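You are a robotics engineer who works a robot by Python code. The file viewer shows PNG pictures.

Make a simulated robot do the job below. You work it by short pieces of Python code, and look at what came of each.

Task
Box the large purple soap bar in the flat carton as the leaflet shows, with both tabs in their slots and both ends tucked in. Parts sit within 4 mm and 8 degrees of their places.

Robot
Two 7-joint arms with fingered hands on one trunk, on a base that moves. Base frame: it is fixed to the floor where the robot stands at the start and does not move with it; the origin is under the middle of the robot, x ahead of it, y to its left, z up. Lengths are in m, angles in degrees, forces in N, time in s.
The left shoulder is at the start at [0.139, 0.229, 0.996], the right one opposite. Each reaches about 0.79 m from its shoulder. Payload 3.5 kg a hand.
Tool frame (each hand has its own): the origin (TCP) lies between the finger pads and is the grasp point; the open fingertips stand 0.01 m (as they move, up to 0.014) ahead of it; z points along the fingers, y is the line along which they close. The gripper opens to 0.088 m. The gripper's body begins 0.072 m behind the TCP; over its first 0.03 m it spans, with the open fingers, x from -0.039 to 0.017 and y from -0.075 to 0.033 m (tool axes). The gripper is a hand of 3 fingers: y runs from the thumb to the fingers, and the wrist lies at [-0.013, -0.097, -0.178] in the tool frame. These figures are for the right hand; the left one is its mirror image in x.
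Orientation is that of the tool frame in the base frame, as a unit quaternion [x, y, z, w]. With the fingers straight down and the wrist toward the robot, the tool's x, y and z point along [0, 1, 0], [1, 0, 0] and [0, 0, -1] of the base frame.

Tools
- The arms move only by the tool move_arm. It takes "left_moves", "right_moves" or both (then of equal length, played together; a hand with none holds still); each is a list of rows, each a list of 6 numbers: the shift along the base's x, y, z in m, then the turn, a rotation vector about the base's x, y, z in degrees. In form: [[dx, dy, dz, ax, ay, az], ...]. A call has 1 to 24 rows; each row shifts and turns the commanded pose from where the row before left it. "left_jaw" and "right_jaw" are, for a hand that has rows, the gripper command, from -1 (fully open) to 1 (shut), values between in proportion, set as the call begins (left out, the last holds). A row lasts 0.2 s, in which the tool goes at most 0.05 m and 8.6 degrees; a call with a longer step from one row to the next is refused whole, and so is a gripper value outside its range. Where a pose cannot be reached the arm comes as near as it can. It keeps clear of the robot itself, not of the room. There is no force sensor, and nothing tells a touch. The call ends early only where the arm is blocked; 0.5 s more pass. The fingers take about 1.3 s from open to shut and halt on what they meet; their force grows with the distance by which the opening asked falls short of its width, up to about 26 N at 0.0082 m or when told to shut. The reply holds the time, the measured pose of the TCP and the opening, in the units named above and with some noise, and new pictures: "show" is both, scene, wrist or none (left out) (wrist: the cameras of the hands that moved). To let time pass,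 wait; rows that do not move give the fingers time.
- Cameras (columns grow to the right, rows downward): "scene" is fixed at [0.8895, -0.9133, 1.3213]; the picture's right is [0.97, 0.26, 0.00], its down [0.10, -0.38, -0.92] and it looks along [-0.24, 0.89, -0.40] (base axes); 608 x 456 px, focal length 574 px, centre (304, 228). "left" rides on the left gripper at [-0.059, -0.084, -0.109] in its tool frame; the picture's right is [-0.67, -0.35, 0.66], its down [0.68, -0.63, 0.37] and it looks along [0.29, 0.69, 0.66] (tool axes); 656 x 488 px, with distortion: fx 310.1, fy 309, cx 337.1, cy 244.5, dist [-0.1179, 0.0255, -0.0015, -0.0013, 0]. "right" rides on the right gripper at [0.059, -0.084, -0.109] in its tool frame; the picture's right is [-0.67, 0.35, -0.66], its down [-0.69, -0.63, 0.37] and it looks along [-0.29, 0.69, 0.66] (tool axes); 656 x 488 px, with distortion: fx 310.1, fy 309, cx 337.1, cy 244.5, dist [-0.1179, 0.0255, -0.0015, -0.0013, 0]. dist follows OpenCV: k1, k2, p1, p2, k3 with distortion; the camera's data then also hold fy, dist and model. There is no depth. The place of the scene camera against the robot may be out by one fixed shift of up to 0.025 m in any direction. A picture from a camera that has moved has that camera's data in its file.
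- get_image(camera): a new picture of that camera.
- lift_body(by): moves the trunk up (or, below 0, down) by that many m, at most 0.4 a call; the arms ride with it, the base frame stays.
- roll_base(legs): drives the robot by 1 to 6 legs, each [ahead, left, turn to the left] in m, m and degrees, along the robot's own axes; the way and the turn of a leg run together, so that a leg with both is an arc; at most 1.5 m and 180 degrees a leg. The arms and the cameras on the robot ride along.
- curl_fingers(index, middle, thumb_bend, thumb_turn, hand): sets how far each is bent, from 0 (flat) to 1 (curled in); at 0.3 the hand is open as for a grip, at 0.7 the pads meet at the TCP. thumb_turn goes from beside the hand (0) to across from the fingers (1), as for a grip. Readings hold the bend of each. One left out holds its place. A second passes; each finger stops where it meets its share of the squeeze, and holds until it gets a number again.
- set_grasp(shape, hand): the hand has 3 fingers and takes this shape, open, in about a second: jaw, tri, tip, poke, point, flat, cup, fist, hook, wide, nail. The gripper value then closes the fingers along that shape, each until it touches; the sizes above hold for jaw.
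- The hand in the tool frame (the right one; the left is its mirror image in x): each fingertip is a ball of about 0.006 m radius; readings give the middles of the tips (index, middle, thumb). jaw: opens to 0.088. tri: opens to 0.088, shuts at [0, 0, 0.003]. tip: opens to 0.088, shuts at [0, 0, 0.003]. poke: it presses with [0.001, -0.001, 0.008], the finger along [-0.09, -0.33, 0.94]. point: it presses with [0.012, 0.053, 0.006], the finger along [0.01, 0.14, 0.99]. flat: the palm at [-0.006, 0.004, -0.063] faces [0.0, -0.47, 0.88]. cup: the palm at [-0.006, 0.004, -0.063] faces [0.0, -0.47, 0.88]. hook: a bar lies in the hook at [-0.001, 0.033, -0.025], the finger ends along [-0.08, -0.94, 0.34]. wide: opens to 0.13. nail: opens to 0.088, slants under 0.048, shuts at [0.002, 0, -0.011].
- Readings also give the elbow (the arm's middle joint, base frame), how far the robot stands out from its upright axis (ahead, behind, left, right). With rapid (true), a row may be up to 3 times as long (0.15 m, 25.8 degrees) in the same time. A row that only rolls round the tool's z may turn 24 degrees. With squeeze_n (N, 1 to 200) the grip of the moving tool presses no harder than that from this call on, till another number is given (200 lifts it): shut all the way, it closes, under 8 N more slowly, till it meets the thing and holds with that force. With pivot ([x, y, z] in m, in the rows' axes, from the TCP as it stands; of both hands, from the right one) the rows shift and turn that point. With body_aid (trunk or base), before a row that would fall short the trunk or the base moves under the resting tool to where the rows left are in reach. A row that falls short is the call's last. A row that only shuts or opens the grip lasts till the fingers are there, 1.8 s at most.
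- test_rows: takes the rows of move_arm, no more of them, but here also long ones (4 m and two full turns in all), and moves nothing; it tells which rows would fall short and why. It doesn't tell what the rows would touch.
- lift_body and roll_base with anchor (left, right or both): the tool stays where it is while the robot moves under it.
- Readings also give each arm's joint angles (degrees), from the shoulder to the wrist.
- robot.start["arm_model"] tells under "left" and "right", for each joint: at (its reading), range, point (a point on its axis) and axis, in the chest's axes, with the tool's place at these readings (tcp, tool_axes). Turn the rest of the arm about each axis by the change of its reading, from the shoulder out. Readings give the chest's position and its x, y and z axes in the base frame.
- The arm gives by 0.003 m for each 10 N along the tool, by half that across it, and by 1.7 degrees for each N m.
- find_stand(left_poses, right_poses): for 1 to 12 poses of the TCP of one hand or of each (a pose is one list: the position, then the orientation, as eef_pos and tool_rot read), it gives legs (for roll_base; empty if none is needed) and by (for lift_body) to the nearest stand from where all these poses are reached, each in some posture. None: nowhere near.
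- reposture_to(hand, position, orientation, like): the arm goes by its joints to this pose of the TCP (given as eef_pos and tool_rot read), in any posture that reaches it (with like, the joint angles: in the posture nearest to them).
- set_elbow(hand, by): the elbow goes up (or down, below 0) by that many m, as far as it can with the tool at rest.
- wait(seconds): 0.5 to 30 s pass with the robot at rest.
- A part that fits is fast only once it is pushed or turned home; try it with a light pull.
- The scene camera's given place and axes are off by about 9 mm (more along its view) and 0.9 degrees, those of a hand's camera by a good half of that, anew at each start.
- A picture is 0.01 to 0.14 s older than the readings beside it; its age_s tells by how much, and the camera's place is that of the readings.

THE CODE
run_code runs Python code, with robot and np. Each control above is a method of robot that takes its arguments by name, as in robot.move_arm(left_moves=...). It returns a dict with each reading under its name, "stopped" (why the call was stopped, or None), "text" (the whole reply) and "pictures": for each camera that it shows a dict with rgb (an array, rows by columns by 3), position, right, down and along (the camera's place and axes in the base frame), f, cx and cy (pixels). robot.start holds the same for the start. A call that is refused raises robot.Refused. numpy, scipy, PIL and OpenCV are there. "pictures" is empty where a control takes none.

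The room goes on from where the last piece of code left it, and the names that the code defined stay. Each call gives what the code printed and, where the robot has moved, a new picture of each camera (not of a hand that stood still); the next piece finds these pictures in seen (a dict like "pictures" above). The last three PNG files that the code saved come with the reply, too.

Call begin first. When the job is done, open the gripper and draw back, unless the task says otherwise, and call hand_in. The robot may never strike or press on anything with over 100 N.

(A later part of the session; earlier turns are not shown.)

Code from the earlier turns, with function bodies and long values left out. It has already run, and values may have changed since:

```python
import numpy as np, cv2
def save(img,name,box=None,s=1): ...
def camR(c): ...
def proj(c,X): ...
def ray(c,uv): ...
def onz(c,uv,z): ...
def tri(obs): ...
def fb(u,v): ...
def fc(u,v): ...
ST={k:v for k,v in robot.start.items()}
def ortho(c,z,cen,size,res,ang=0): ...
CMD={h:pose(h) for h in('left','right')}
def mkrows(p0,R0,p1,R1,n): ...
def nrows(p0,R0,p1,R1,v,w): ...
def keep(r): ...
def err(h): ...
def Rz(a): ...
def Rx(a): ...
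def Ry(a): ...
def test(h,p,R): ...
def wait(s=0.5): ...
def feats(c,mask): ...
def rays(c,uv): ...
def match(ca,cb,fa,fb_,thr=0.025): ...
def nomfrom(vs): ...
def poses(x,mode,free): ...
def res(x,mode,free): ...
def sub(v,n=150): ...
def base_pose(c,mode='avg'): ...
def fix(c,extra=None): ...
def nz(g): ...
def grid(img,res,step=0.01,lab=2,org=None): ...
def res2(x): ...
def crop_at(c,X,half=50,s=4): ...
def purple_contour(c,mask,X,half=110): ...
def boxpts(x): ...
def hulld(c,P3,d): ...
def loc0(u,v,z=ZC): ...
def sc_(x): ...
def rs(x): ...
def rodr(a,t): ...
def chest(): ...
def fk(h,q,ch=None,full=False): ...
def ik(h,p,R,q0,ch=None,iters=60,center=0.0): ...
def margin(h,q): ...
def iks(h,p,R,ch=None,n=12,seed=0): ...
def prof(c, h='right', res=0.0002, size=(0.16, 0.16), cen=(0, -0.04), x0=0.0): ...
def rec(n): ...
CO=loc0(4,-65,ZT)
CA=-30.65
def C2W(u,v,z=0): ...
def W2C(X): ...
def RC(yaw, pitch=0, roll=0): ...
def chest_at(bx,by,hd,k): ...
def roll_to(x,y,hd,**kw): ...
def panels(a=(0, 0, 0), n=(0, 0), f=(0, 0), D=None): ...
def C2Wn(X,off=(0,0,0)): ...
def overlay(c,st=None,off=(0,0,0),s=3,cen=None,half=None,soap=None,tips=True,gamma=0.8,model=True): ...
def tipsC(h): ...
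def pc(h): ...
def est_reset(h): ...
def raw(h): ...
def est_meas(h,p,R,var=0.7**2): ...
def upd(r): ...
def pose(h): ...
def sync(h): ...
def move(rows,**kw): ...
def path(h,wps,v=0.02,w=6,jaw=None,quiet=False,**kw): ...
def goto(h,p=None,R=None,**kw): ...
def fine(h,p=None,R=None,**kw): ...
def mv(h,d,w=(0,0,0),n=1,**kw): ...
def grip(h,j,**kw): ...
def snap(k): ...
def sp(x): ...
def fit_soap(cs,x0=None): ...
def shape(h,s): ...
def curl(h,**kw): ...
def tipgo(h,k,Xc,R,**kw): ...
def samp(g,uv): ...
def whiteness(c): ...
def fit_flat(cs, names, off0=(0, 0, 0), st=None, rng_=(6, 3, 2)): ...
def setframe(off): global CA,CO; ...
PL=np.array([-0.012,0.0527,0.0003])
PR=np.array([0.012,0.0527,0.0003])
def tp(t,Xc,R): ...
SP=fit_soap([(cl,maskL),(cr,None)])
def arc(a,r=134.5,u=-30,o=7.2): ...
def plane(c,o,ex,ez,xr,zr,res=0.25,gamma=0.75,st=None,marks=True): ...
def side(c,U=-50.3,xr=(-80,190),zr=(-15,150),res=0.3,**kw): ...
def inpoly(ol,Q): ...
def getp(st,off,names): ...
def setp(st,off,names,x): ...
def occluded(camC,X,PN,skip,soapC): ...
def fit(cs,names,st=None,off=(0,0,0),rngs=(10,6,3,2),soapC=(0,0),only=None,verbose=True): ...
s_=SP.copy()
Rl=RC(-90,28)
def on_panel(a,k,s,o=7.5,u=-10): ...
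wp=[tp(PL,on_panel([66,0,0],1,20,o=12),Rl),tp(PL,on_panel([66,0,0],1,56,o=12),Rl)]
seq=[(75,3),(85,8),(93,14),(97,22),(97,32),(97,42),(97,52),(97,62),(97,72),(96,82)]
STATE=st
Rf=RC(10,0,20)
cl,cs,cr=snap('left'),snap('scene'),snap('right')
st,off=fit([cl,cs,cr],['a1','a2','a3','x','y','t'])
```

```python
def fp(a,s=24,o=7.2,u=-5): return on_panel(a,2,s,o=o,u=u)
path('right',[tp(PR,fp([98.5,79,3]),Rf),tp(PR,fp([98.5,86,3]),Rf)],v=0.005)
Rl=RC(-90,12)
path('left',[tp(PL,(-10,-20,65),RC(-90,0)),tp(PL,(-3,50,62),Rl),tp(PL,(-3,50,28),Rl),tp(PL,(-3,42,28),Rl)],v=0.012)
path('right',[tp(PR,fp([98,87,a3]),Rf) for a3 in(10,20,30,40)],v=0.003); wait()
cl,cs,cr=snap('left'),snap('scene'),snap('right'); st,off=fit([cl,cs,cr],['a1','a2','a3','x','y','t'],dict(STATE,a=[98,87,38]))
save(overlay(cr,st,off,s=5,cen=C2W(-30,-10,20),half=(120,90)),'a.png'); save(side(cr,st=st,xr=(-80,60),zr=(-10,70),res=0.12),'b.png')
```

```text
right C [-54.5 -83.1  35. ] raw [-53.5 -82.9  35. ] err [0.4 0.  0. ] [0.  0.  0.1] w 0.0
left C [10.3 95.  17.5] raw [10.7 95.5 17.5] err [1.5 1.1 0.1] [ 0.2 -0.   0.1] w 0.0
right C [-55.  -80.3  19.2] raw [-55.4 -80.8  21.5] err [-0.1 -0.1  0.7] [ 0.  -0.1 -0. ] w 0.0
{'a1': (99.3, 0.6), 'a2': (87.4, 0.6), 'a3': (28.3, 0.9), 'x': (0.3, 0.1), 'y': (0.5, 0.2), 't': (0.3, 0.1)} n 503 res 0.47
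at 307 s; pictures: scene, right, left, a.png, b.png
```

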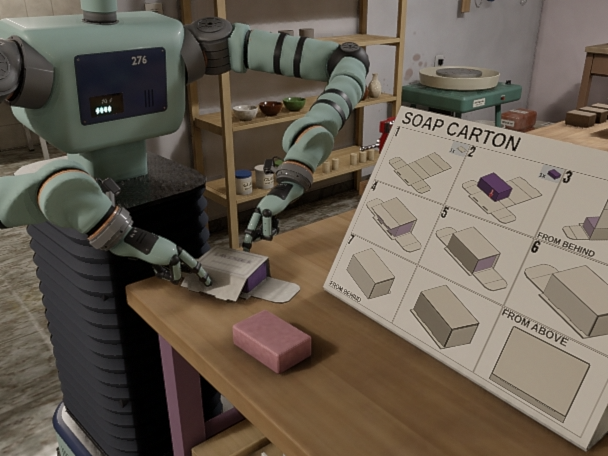

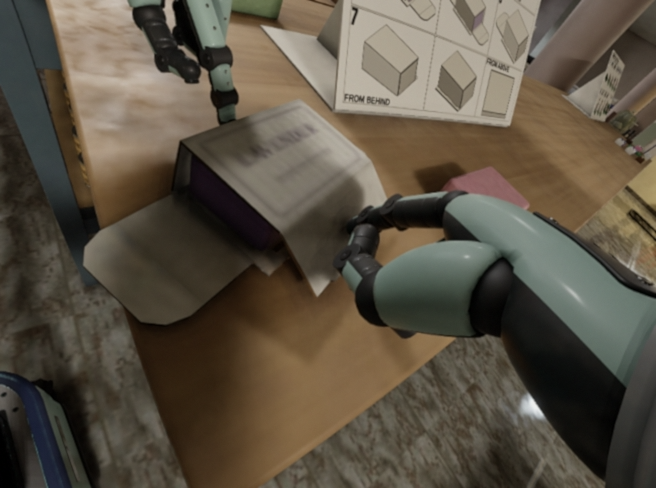

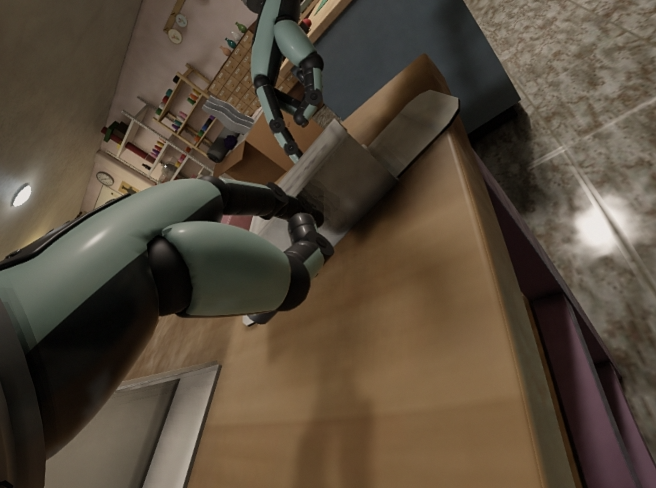

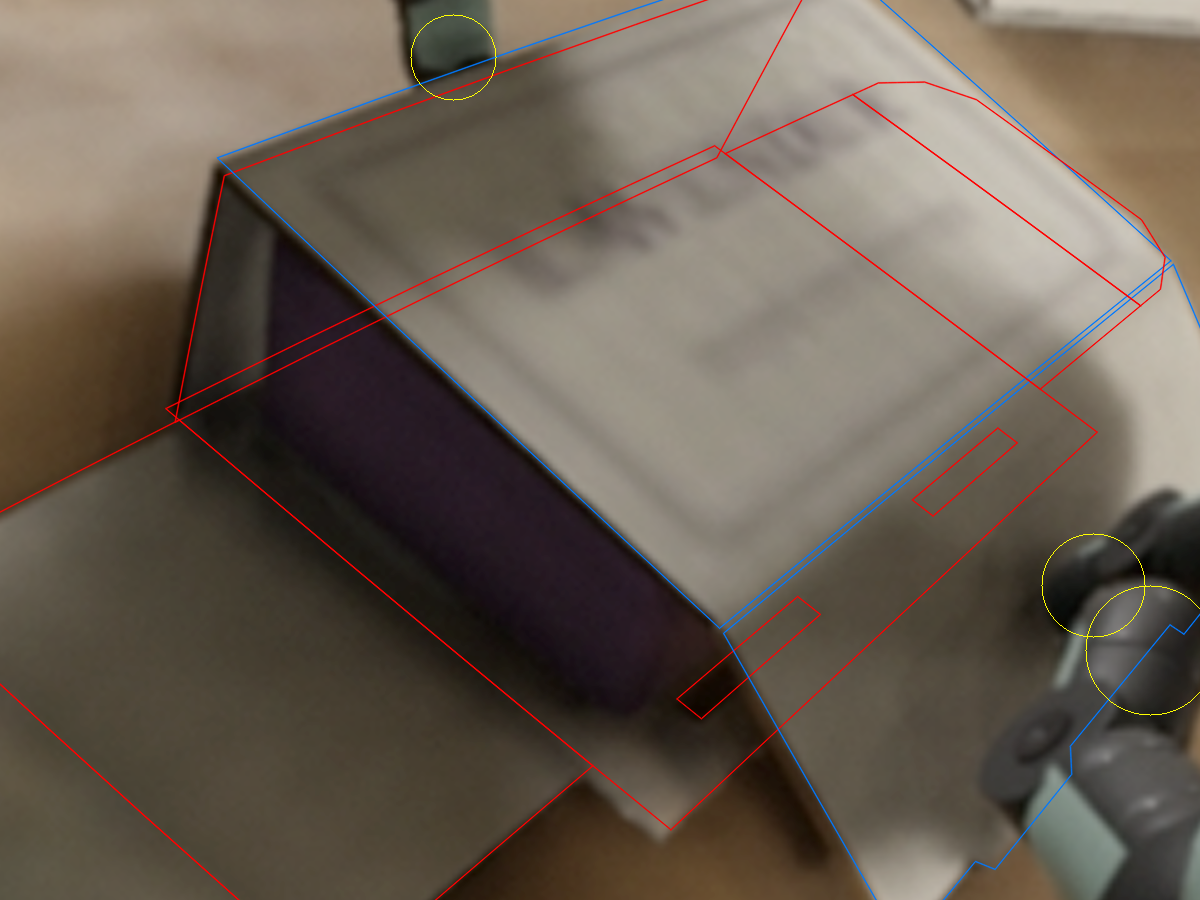

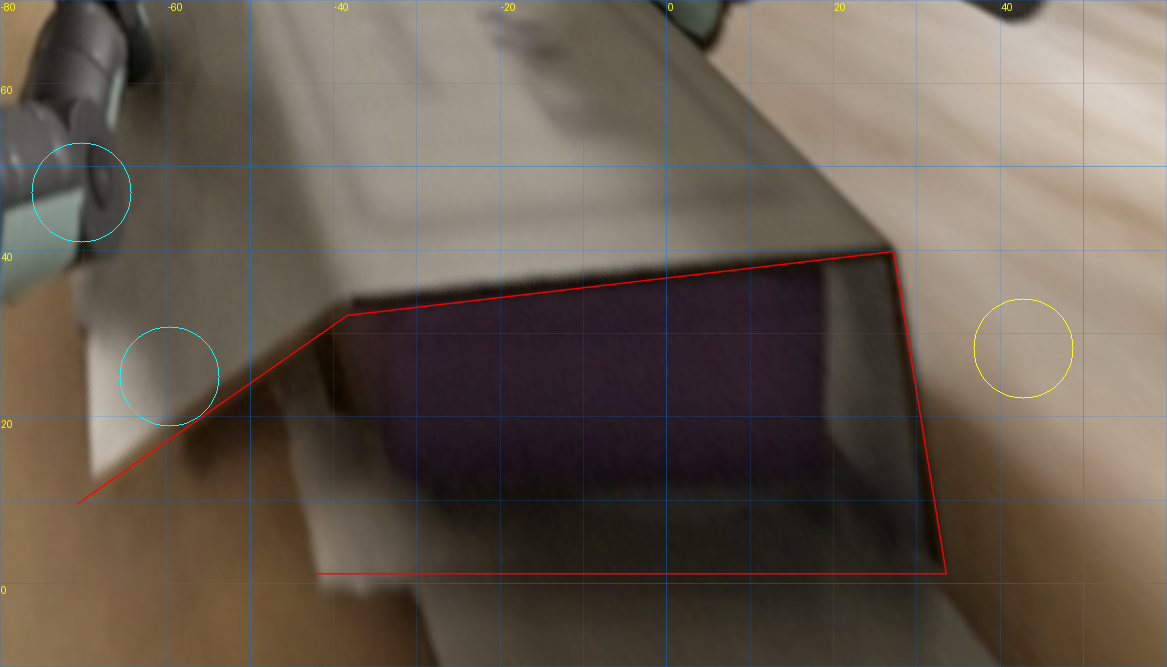

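```python
def look(a0,names=('a1','a2','a3','x','y','t'),**kw):
    global cl,cs,cr
    cl,cs,cr=snap('left'),snap('scene'),snap('right'); return fit([cl,cs,cr],list(names),dict(STATE,a=list(a0)),**kw)
path('right',[tp(PR,fp(a,s=23,o=6),Rf) for a in([99,87,40],[97,87,50],[94,87,60])],v=0.003); wait()
st,off=look([94,88,57]); print(tipsC('right')[0],tipsC('left')[0])
save(overlay(cr,st,off,s=5,cen=C2W(-30,-10,20),half=(120,90)),'a.png'); save(side(cr,st=st,xr=(-80,60),zr=(-10,70),res=0.12),'b.png')
```

```text
right C [-55.  -72.3  18.3] raw [-55.3 -73.4  19.1] err [-0.1 -0.3  0.2] [-0. -0. -0.] w 0.0806
{'a1': (98.2, 0.6), 'a2': (87.9, 0.7), 'a3': (38.8, 1.0), 'x': (0.4, 0.1), 'y': (6.0, 0.2), 't': (-1.8, 0.1)} n 499 res 0.34
[ -5.9811 -53.3204  22.2093] [-1.781  42.7834 28.2921]
at 309 s; pictures: scene, right, a.png, b.png
```

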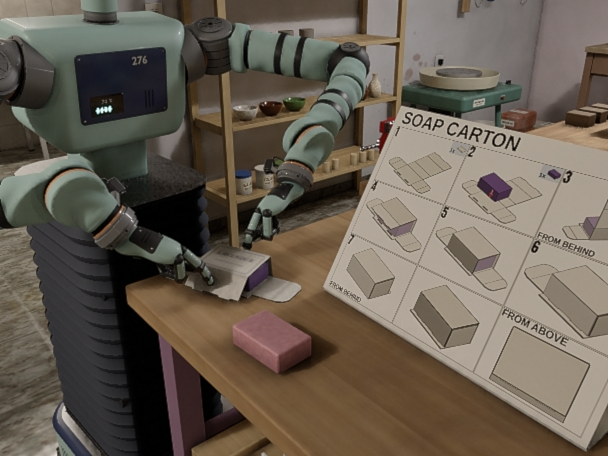

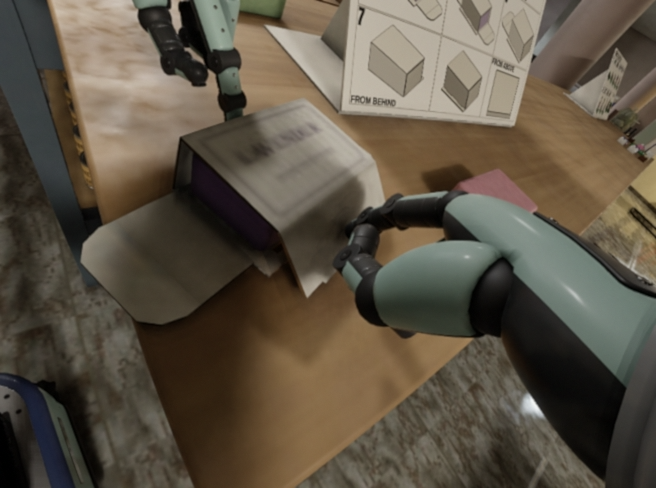

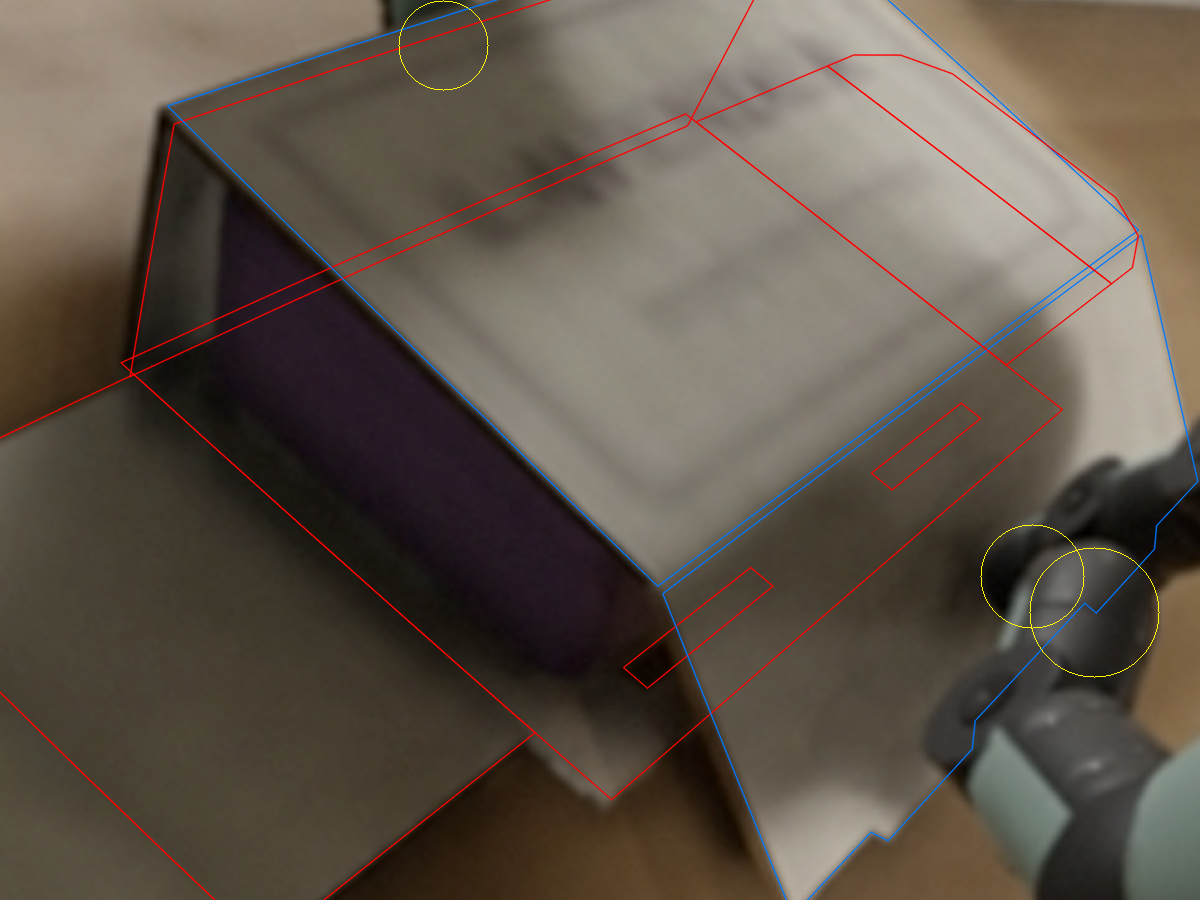

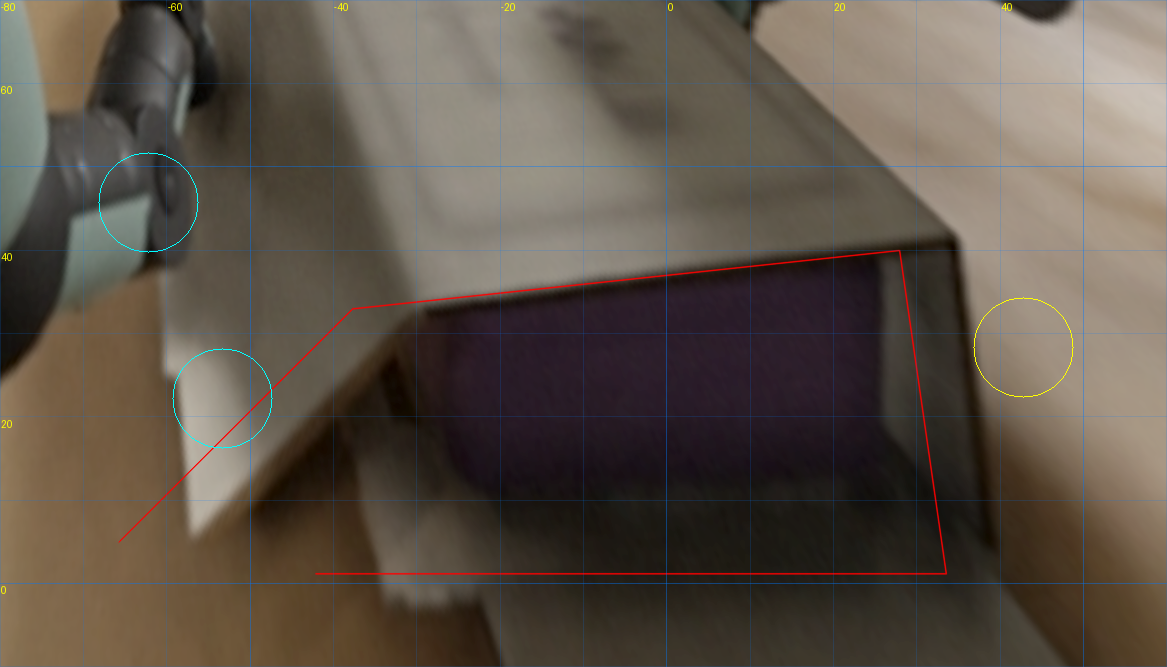

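```python
setframe(off); STATE=st
def both(L=None,Rr=None,n=3):
    rows={}
    for h,t in(('left',L),('right',Rr)):
        p0,R0=pose(h); p1,R1=t if t is not None else (p0,R0); rows[h]=mkrows(p0,R0,p1,R1,n); CMD[h]=(p1,R1)
    return move(rows)
def sidev(c,st,off,**kw):
    global CO,CA
    keep_=(CO,CA); setframe(off)
    try: return side(c,st=st,**kw)
    finally: CO,CA=keep_
Rf=pose('right')[1]; Rl=pose('left')[1]
print(tipsC('right')[0],tipsC('left')[0])
both(tp(PL,(-3,37.5,31),Rl),tp(PR,fp([97,86,56],s=22,o=6),Rf))
both(tp(PL,(-3,38.5,32),Rl),tp(PR,fp([95,85,68],s=22,o=6),Rf)); wait()
st,off=look([95,86,64]); print(tipsC('right')[0],tipsC('left')[0])
save(overlay(cr,st,off,s=5,cen=C2W(-30,-10,20),half=(120,90)),'a.png'); save(sidev(cr,st,off,xr=(-80,60),zr=(-10,70),res=0.12),'b.png')
```

```text
[ -4.4702 -59.4613  22.2093] [-3.2985 36.7272 28.2921]
{'a1': (96.1, 1.1), 'a2': (88.7, 1.2), 'a3': (56.4, 1.5), 'x': (0.6, 0.1), 'y': (1.2, 0.3), 't': (-1.5, 0.2)} n 446 res 0.52
[ -6.1926 -51.0163  21.7553] [-2.0222 39.9787 32.256 ]
at 312 s; pictures: scene, right, left, a.png, b.png
```

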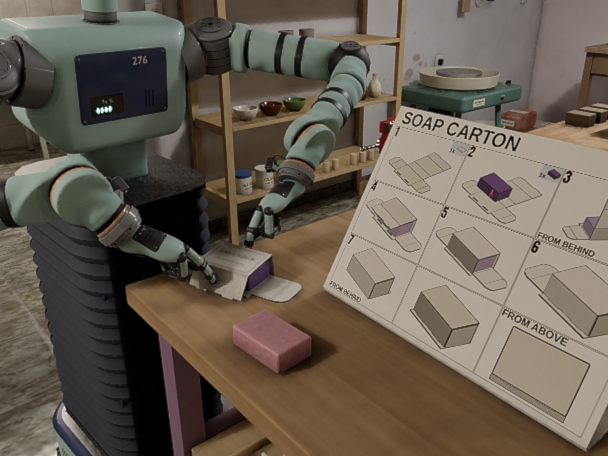

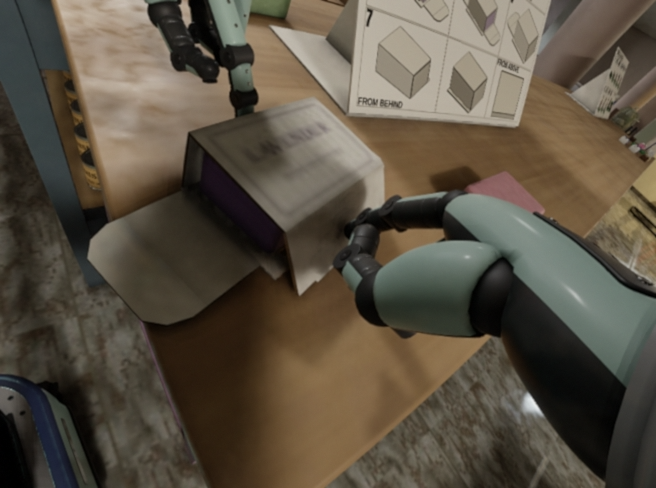

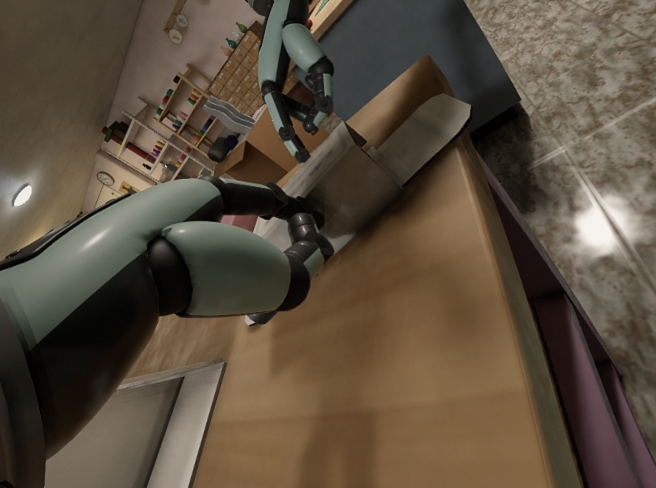

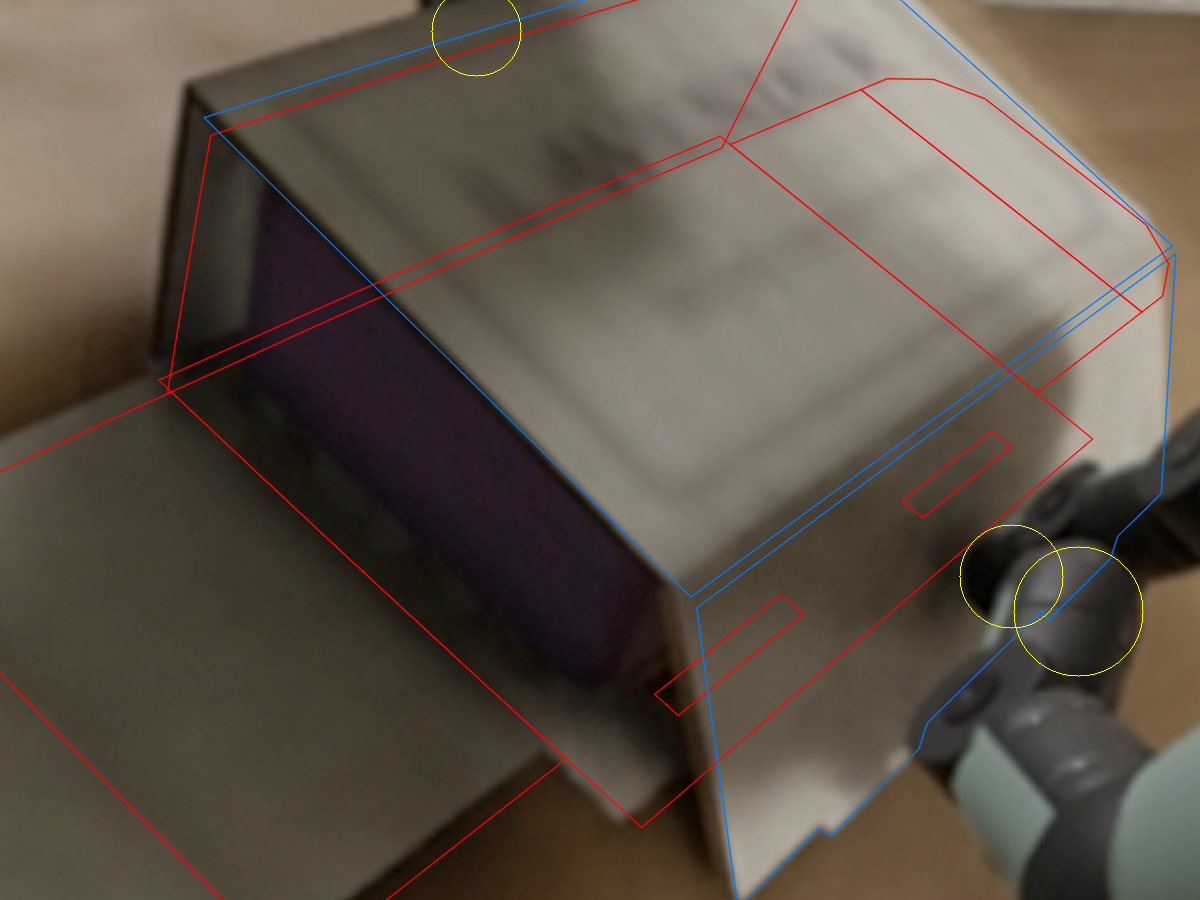

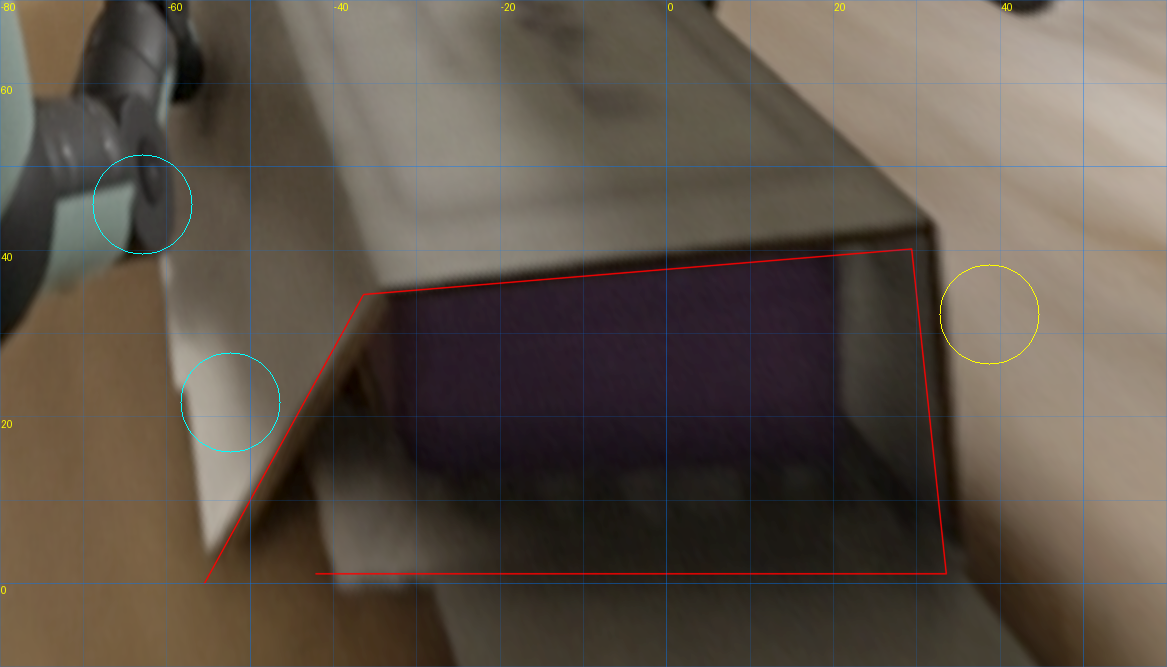

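```python
def mv2(dl=(0,0,0),dr=(0,0,0),n=3):
    rows={h:[np.r_[Rz(CA).apply(np.array(d)/1000)/n,0,0,0]]*n for h,d in(('left',dl),('right',dr))}
    r=move(rows)
    for h in rows: CMD[h]=pose(h)
    return r
mv2((0,0,-4),(0,2.5,3.5)); mv2((0,0,-1),(0,3,2)); wait()
st,off=look([94,84,72],off=(0.6,3,-1.5)); print(tipsC('right')[0],tipsC('left')[0])
save(overlay(cr,st,off,s=5,cen=C2W(-30,-10,20),half=(120,90)),'a.png'); save(sidev(cr,st,off,xr=(-80,60),zr=(-10,70),res=0.12),'b.png')
```

```text
{'a1': (92.4, 0.6), 'a2': (93.5, 0.7), 'a3': (52.2, 0.9), 'x': (0.6, 0.1), 'y': (0.6, 0.2), 't': (-1.6, 0.1)} n 461 res 0.31
[ -4.3277 -44.899   28.1586] [-2.9425 39.674  27.1476]
at 315 s; pictures: scene, right, left, a.png, b.png
```

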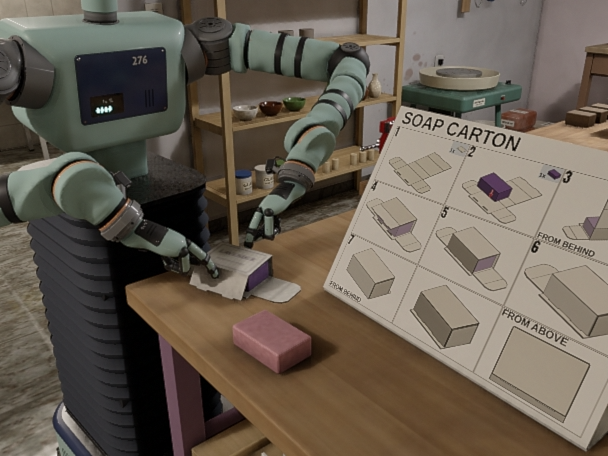

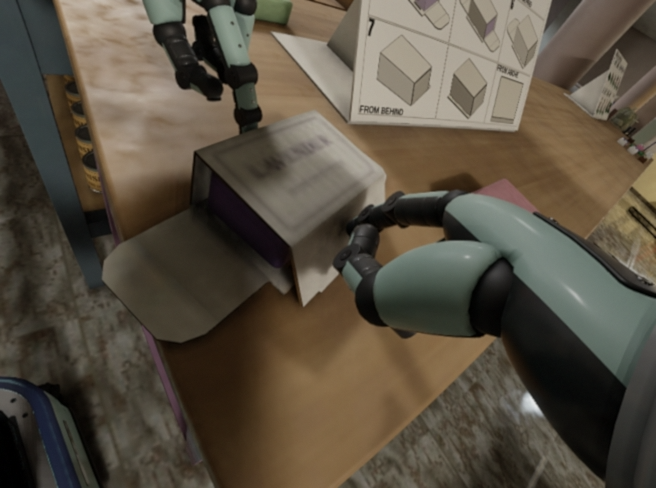

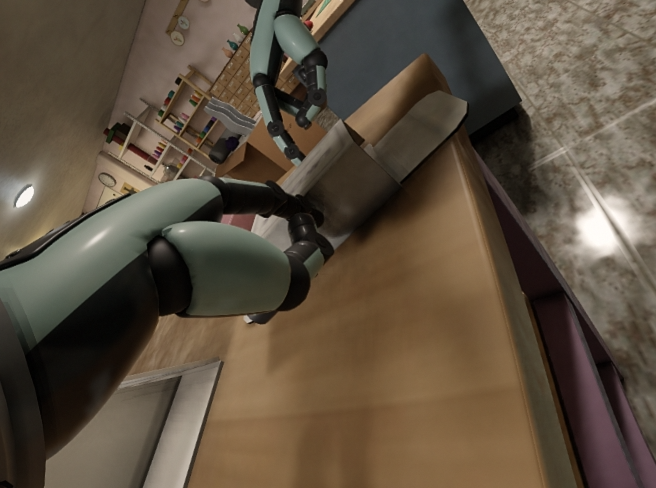

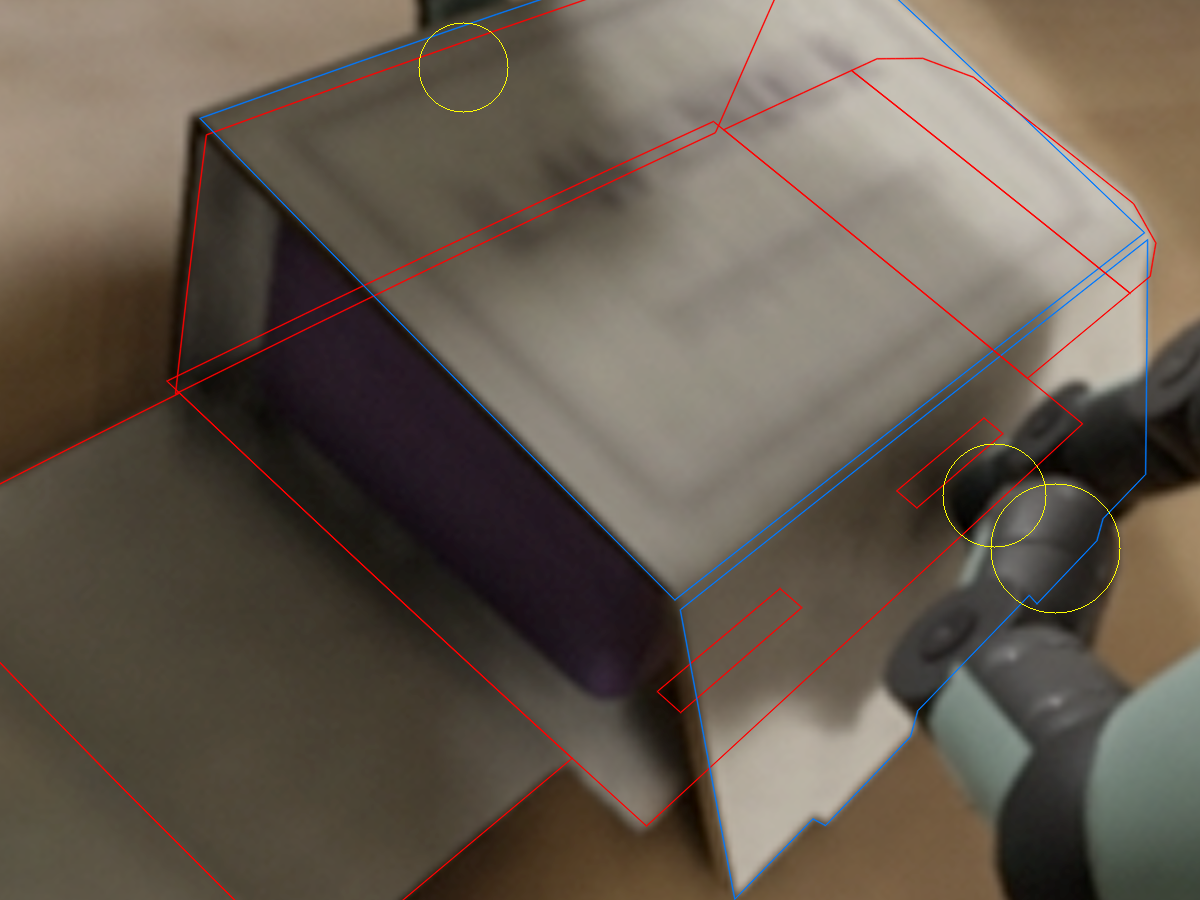

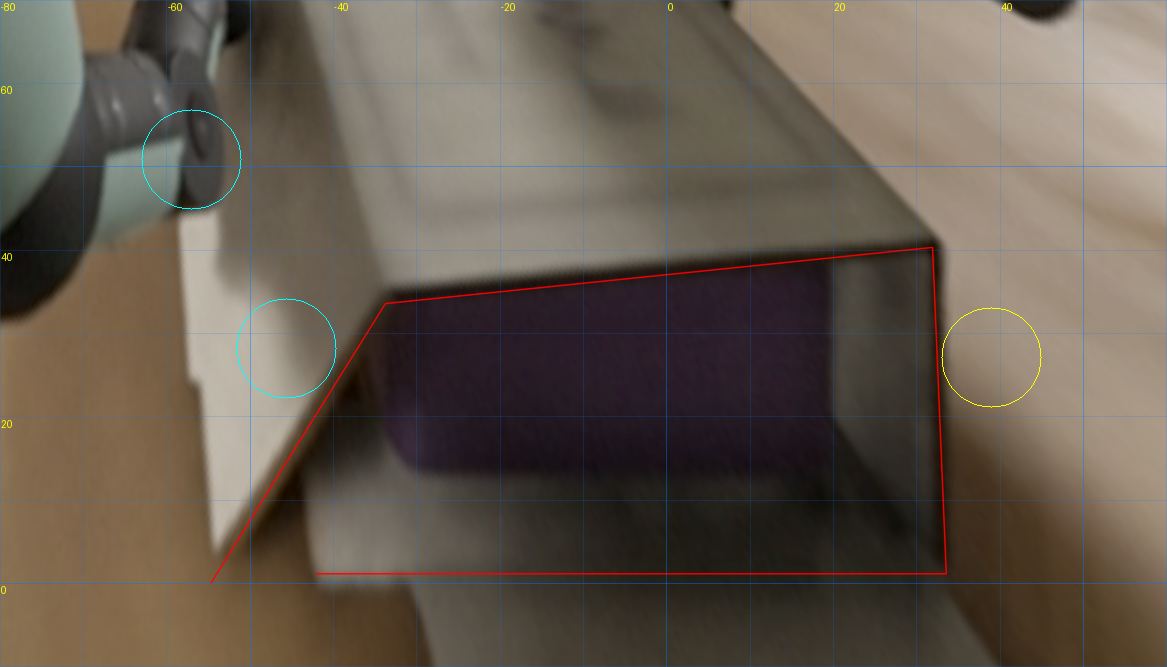

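```python
setframe(off); STATE=st
print(tipsC('right')[0],tipsC('left')[0])
path('right',[tp(PR,(-4,-49.5,24),Rf),tp(PR,(-4,-56,14.5),Rf)],v=0.003); wait()
st,off=look([93,92,52]); a=sidev(cr,st,off,xr=(-80,60),zr=(-10,60),res=0.12)
path('right',[tp(PR,(-4,-50,14.8),Rf),tp(PR,(-4,-46.5,16.5),Rf)],v=0.002); wait()
st,off=look([93,90,68]); print(tipsC('right')[0],tipsC('left')[0])
save(np.vstack([a,sidev(cr,st,off,xr=(-80,60),zr=(-10,60),res=0.12)]),'b.png')
```

```text
[ -3.6682 -45.614   28.1586] [-4.6181 38.965  27.1476]
right C [-52.4 -79.1  10.8] raw [-51.1 -78.8  11.6] err [ 0.3 -0.   0.2] [ 0.  -0.1  0. ] w 0.0
{'a1': (92.2, 0.8), 'a2': (93.7, 0.8), 'a3': (51.9, 1.1), 'x': (-0.1, 0.1), 'y': (-2.5, 0.2), 't': (0.6, 0.1)} n 459 res 0.26
right C [-52.6 -70.1  12.6] raw [-52.5 -71.7  12.7] err [-0.1 -0.3  0. ] [-0.  -0.  -0.1] w 0.0806
{'a1': (84.7, 1.2), 'a2': (98.4, 1.2), 'a3': (64.0, 1.5), 'x': (-1.7, 0.1), 'y': (-2.4, 0.2), 't': (-2.0, 0.1)} n 468 res 0.32
[ -4.7366 -47.2563  16.2699] [-3.2182 41.4178 26.713 ]
at 319 s; pictures: scene, right, b.png
```

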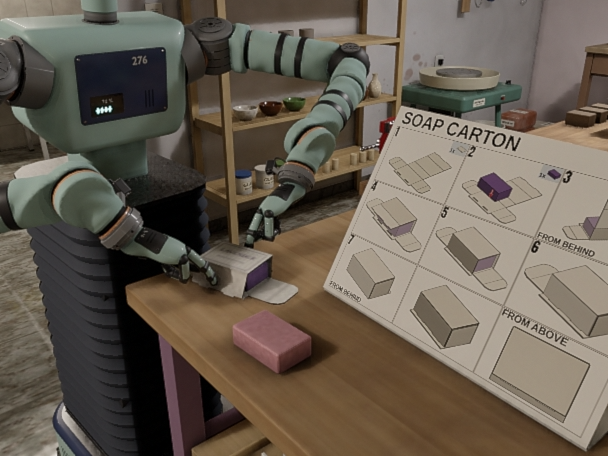

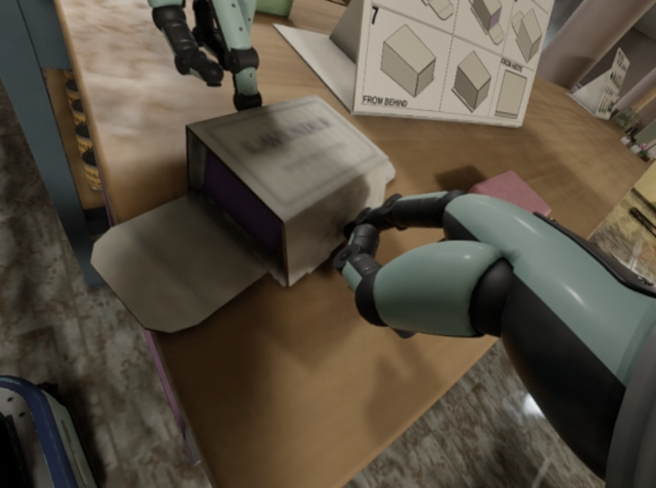

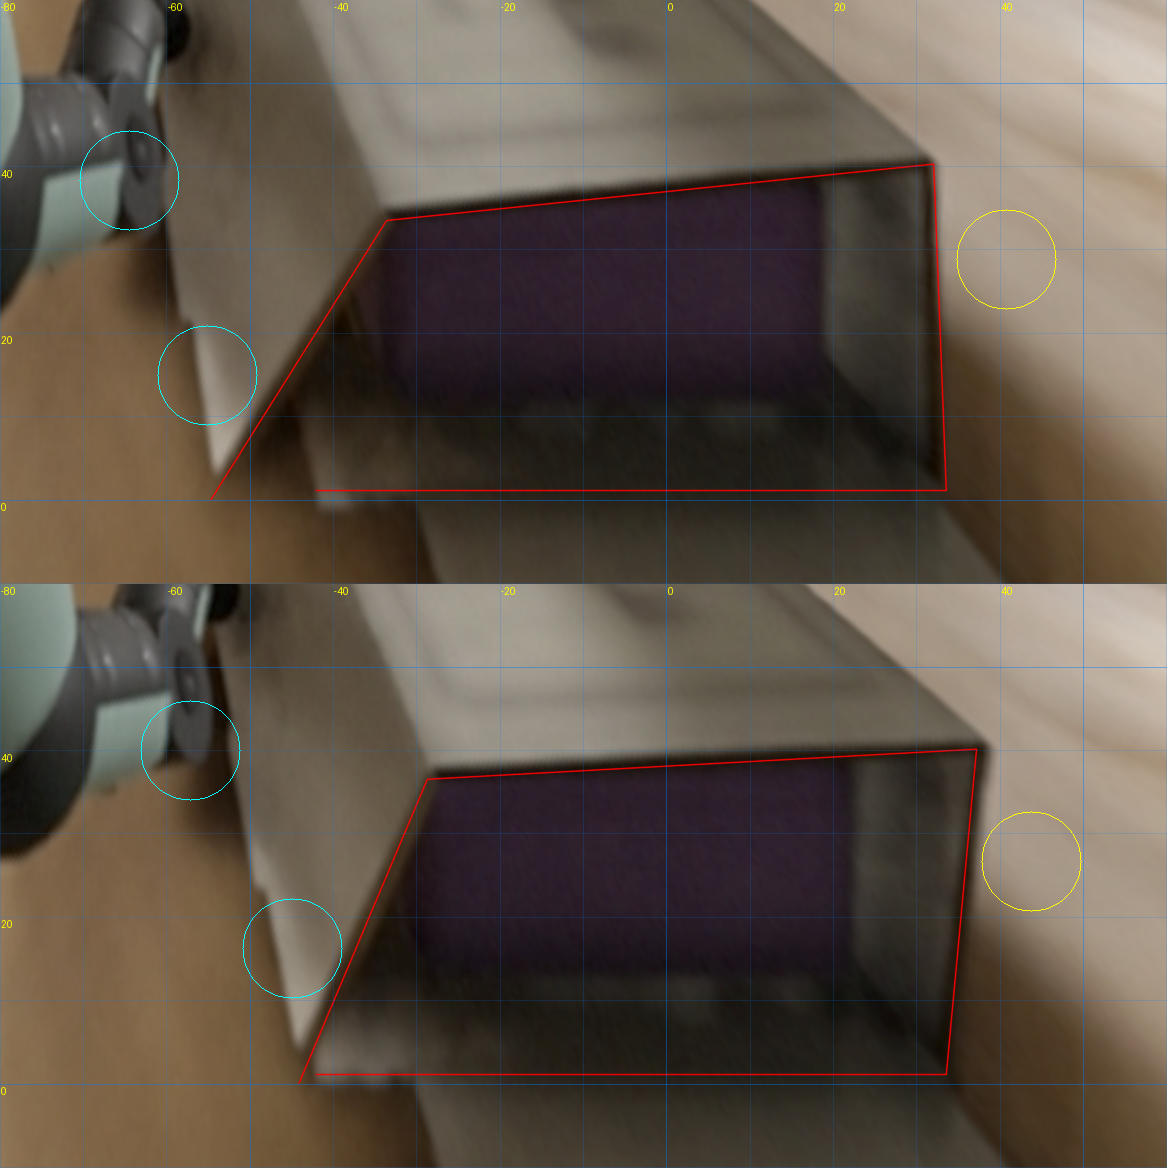

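```python
setframe(off); STATE=st
mv2((0,-4,-0.5),(0,0.5,1.0)); wait()
st,off=look([89,93,72]); a=sidev(cr,st,off,xr=(-80,60),zr=(-10,60),res=0.12); print(tipsC('right')[0],tipsC('left')[0])
mv2((0,-2,-0.5),(0,1,3.5)); wait()
st,off=look([90,88,80],off=off); print(tipsC('right')[0],tipsC('left')[0])
save(np.vstack([a,sidev(cr,st,off,xr=(-80,60),zr=(-10,60),res=0.12)]),'b.png'); save(overlay(cr,st,off,s=5,cen=C2W(-30,-10,20),half=(120,90),model=False),'a.png')
```

```text
{'a1': (89.4, 1.2), 'a2': (92.6, 1.2), 'a3': (70.4, 1.4), 'x': (0.9, 0.1), 'y': (0.3, 0.2), 't': (0.3, 0.1)} n 467 res 0.48
[ -0.2346 -46.7288  17.2058] [-2.9134 39.6137 24.7492]
{'a1': (87.7, 1.3), 'a2': (92.3, 1.2), 'a3': (71.1, 1.6), 'x': (1.9, 0.1), 'y': (-0.2, 0.2), 't': (1.7, 0.1)} n 444 res 0.54
[  0.806  -45.2702  20.3819] [-2.4442 37.0347 25.4041]
at 323 s; pictures: scene, right, left, b.png, a.png
```

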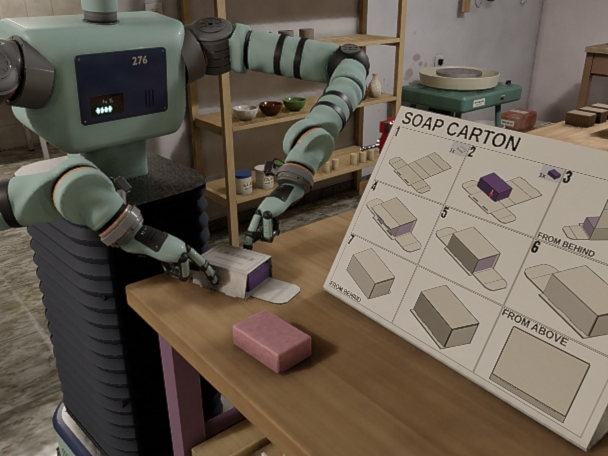

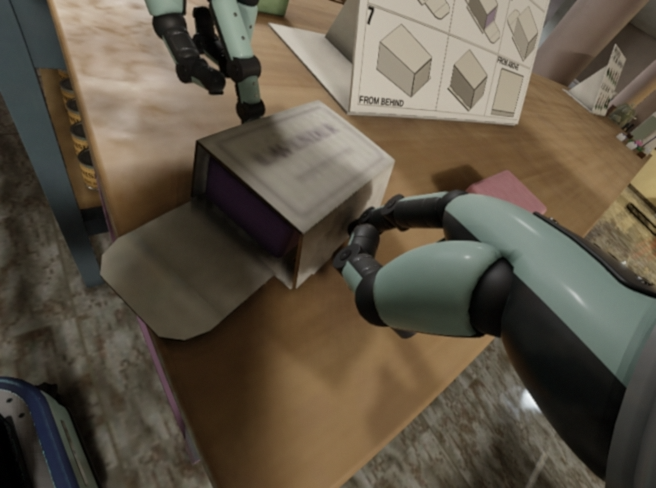

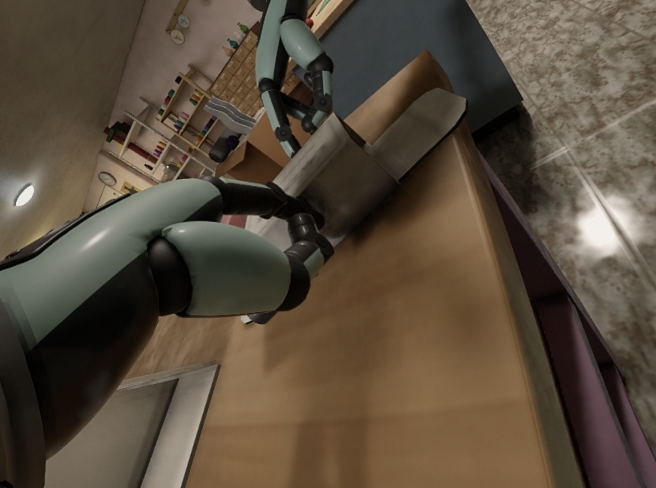

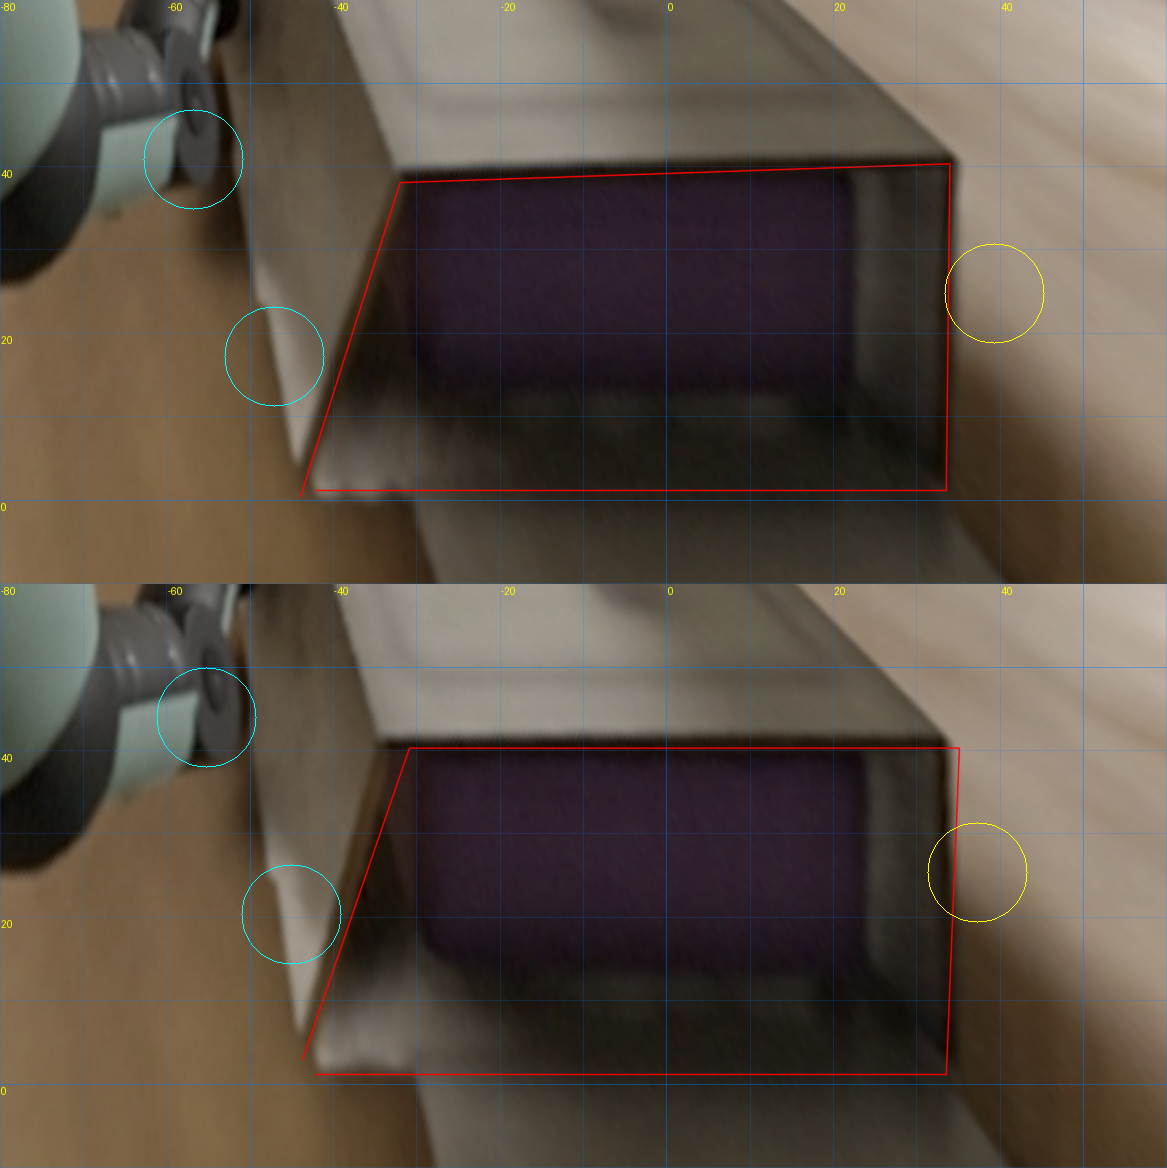

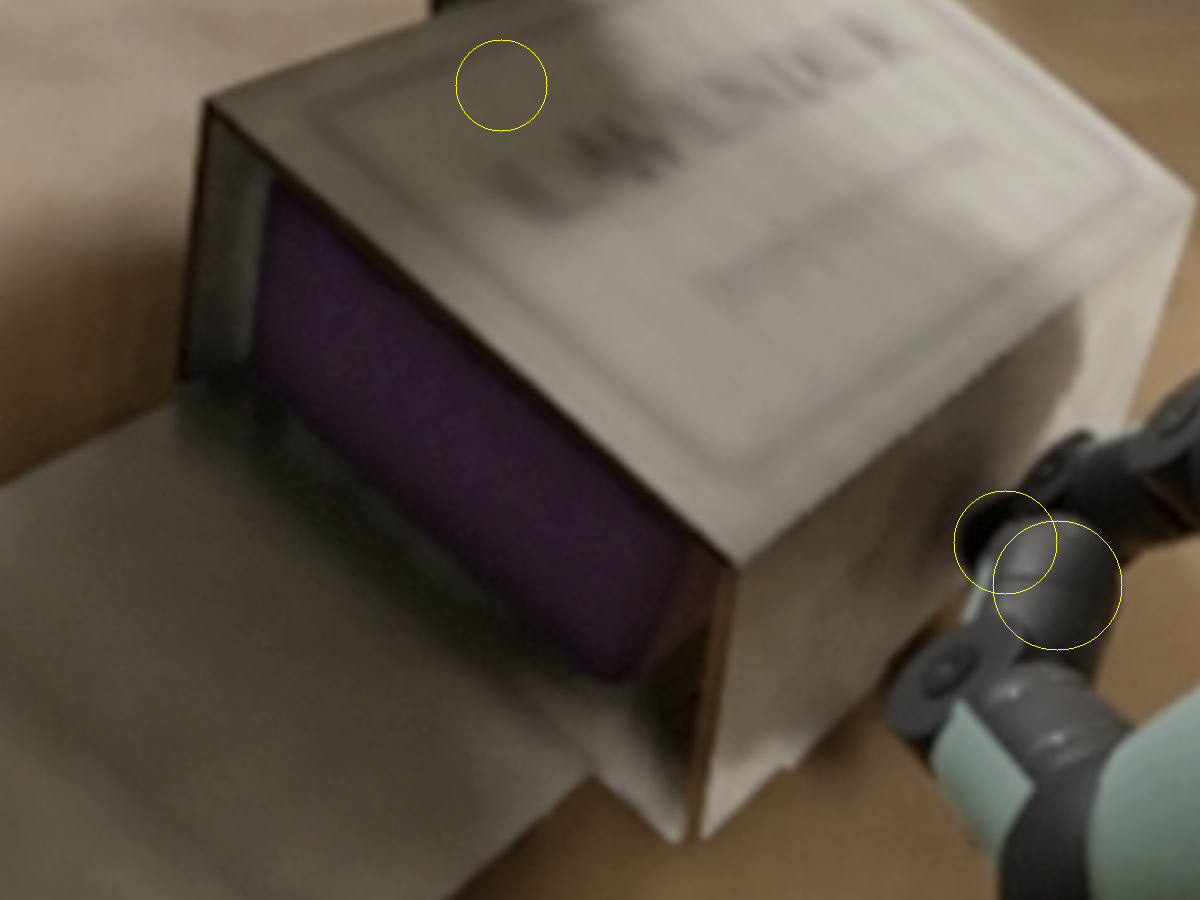

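```python
setframe([off[0]*0.5,off[1],off[2]*0.5])
mv2((0,0,0),(0,0.5,2.0)); mv2((0,0,0),(0,3,0.5)); wait()
st,off=look([91,86,80]); a=sidev(cr,st,off,xr=(-80,60),zr=(-10,60),res=0.12); print(tipsC('right')[0],tipsC('left')[0])
save(a,'b.png'); save(overlay(cr,st,off,s=5,cen=C2W(-30,-10,20),half=(120,90),model=False),'a.png')
```

```text
{'a1': (92.3, 0.9), 'a2': (89.0, 0.9), 'a3': (74.1, 1.0), 'x': (1.4, 0.1), 'y': (0.1, 0.2), 't': (2.5, 0.1)} n 439 res 0.38
[ -0.1383 -45.1651  21.1303] [-3.0912 40.5058 25.1589]
at 325 s; pictures: scene, right, b.png, a.png
```

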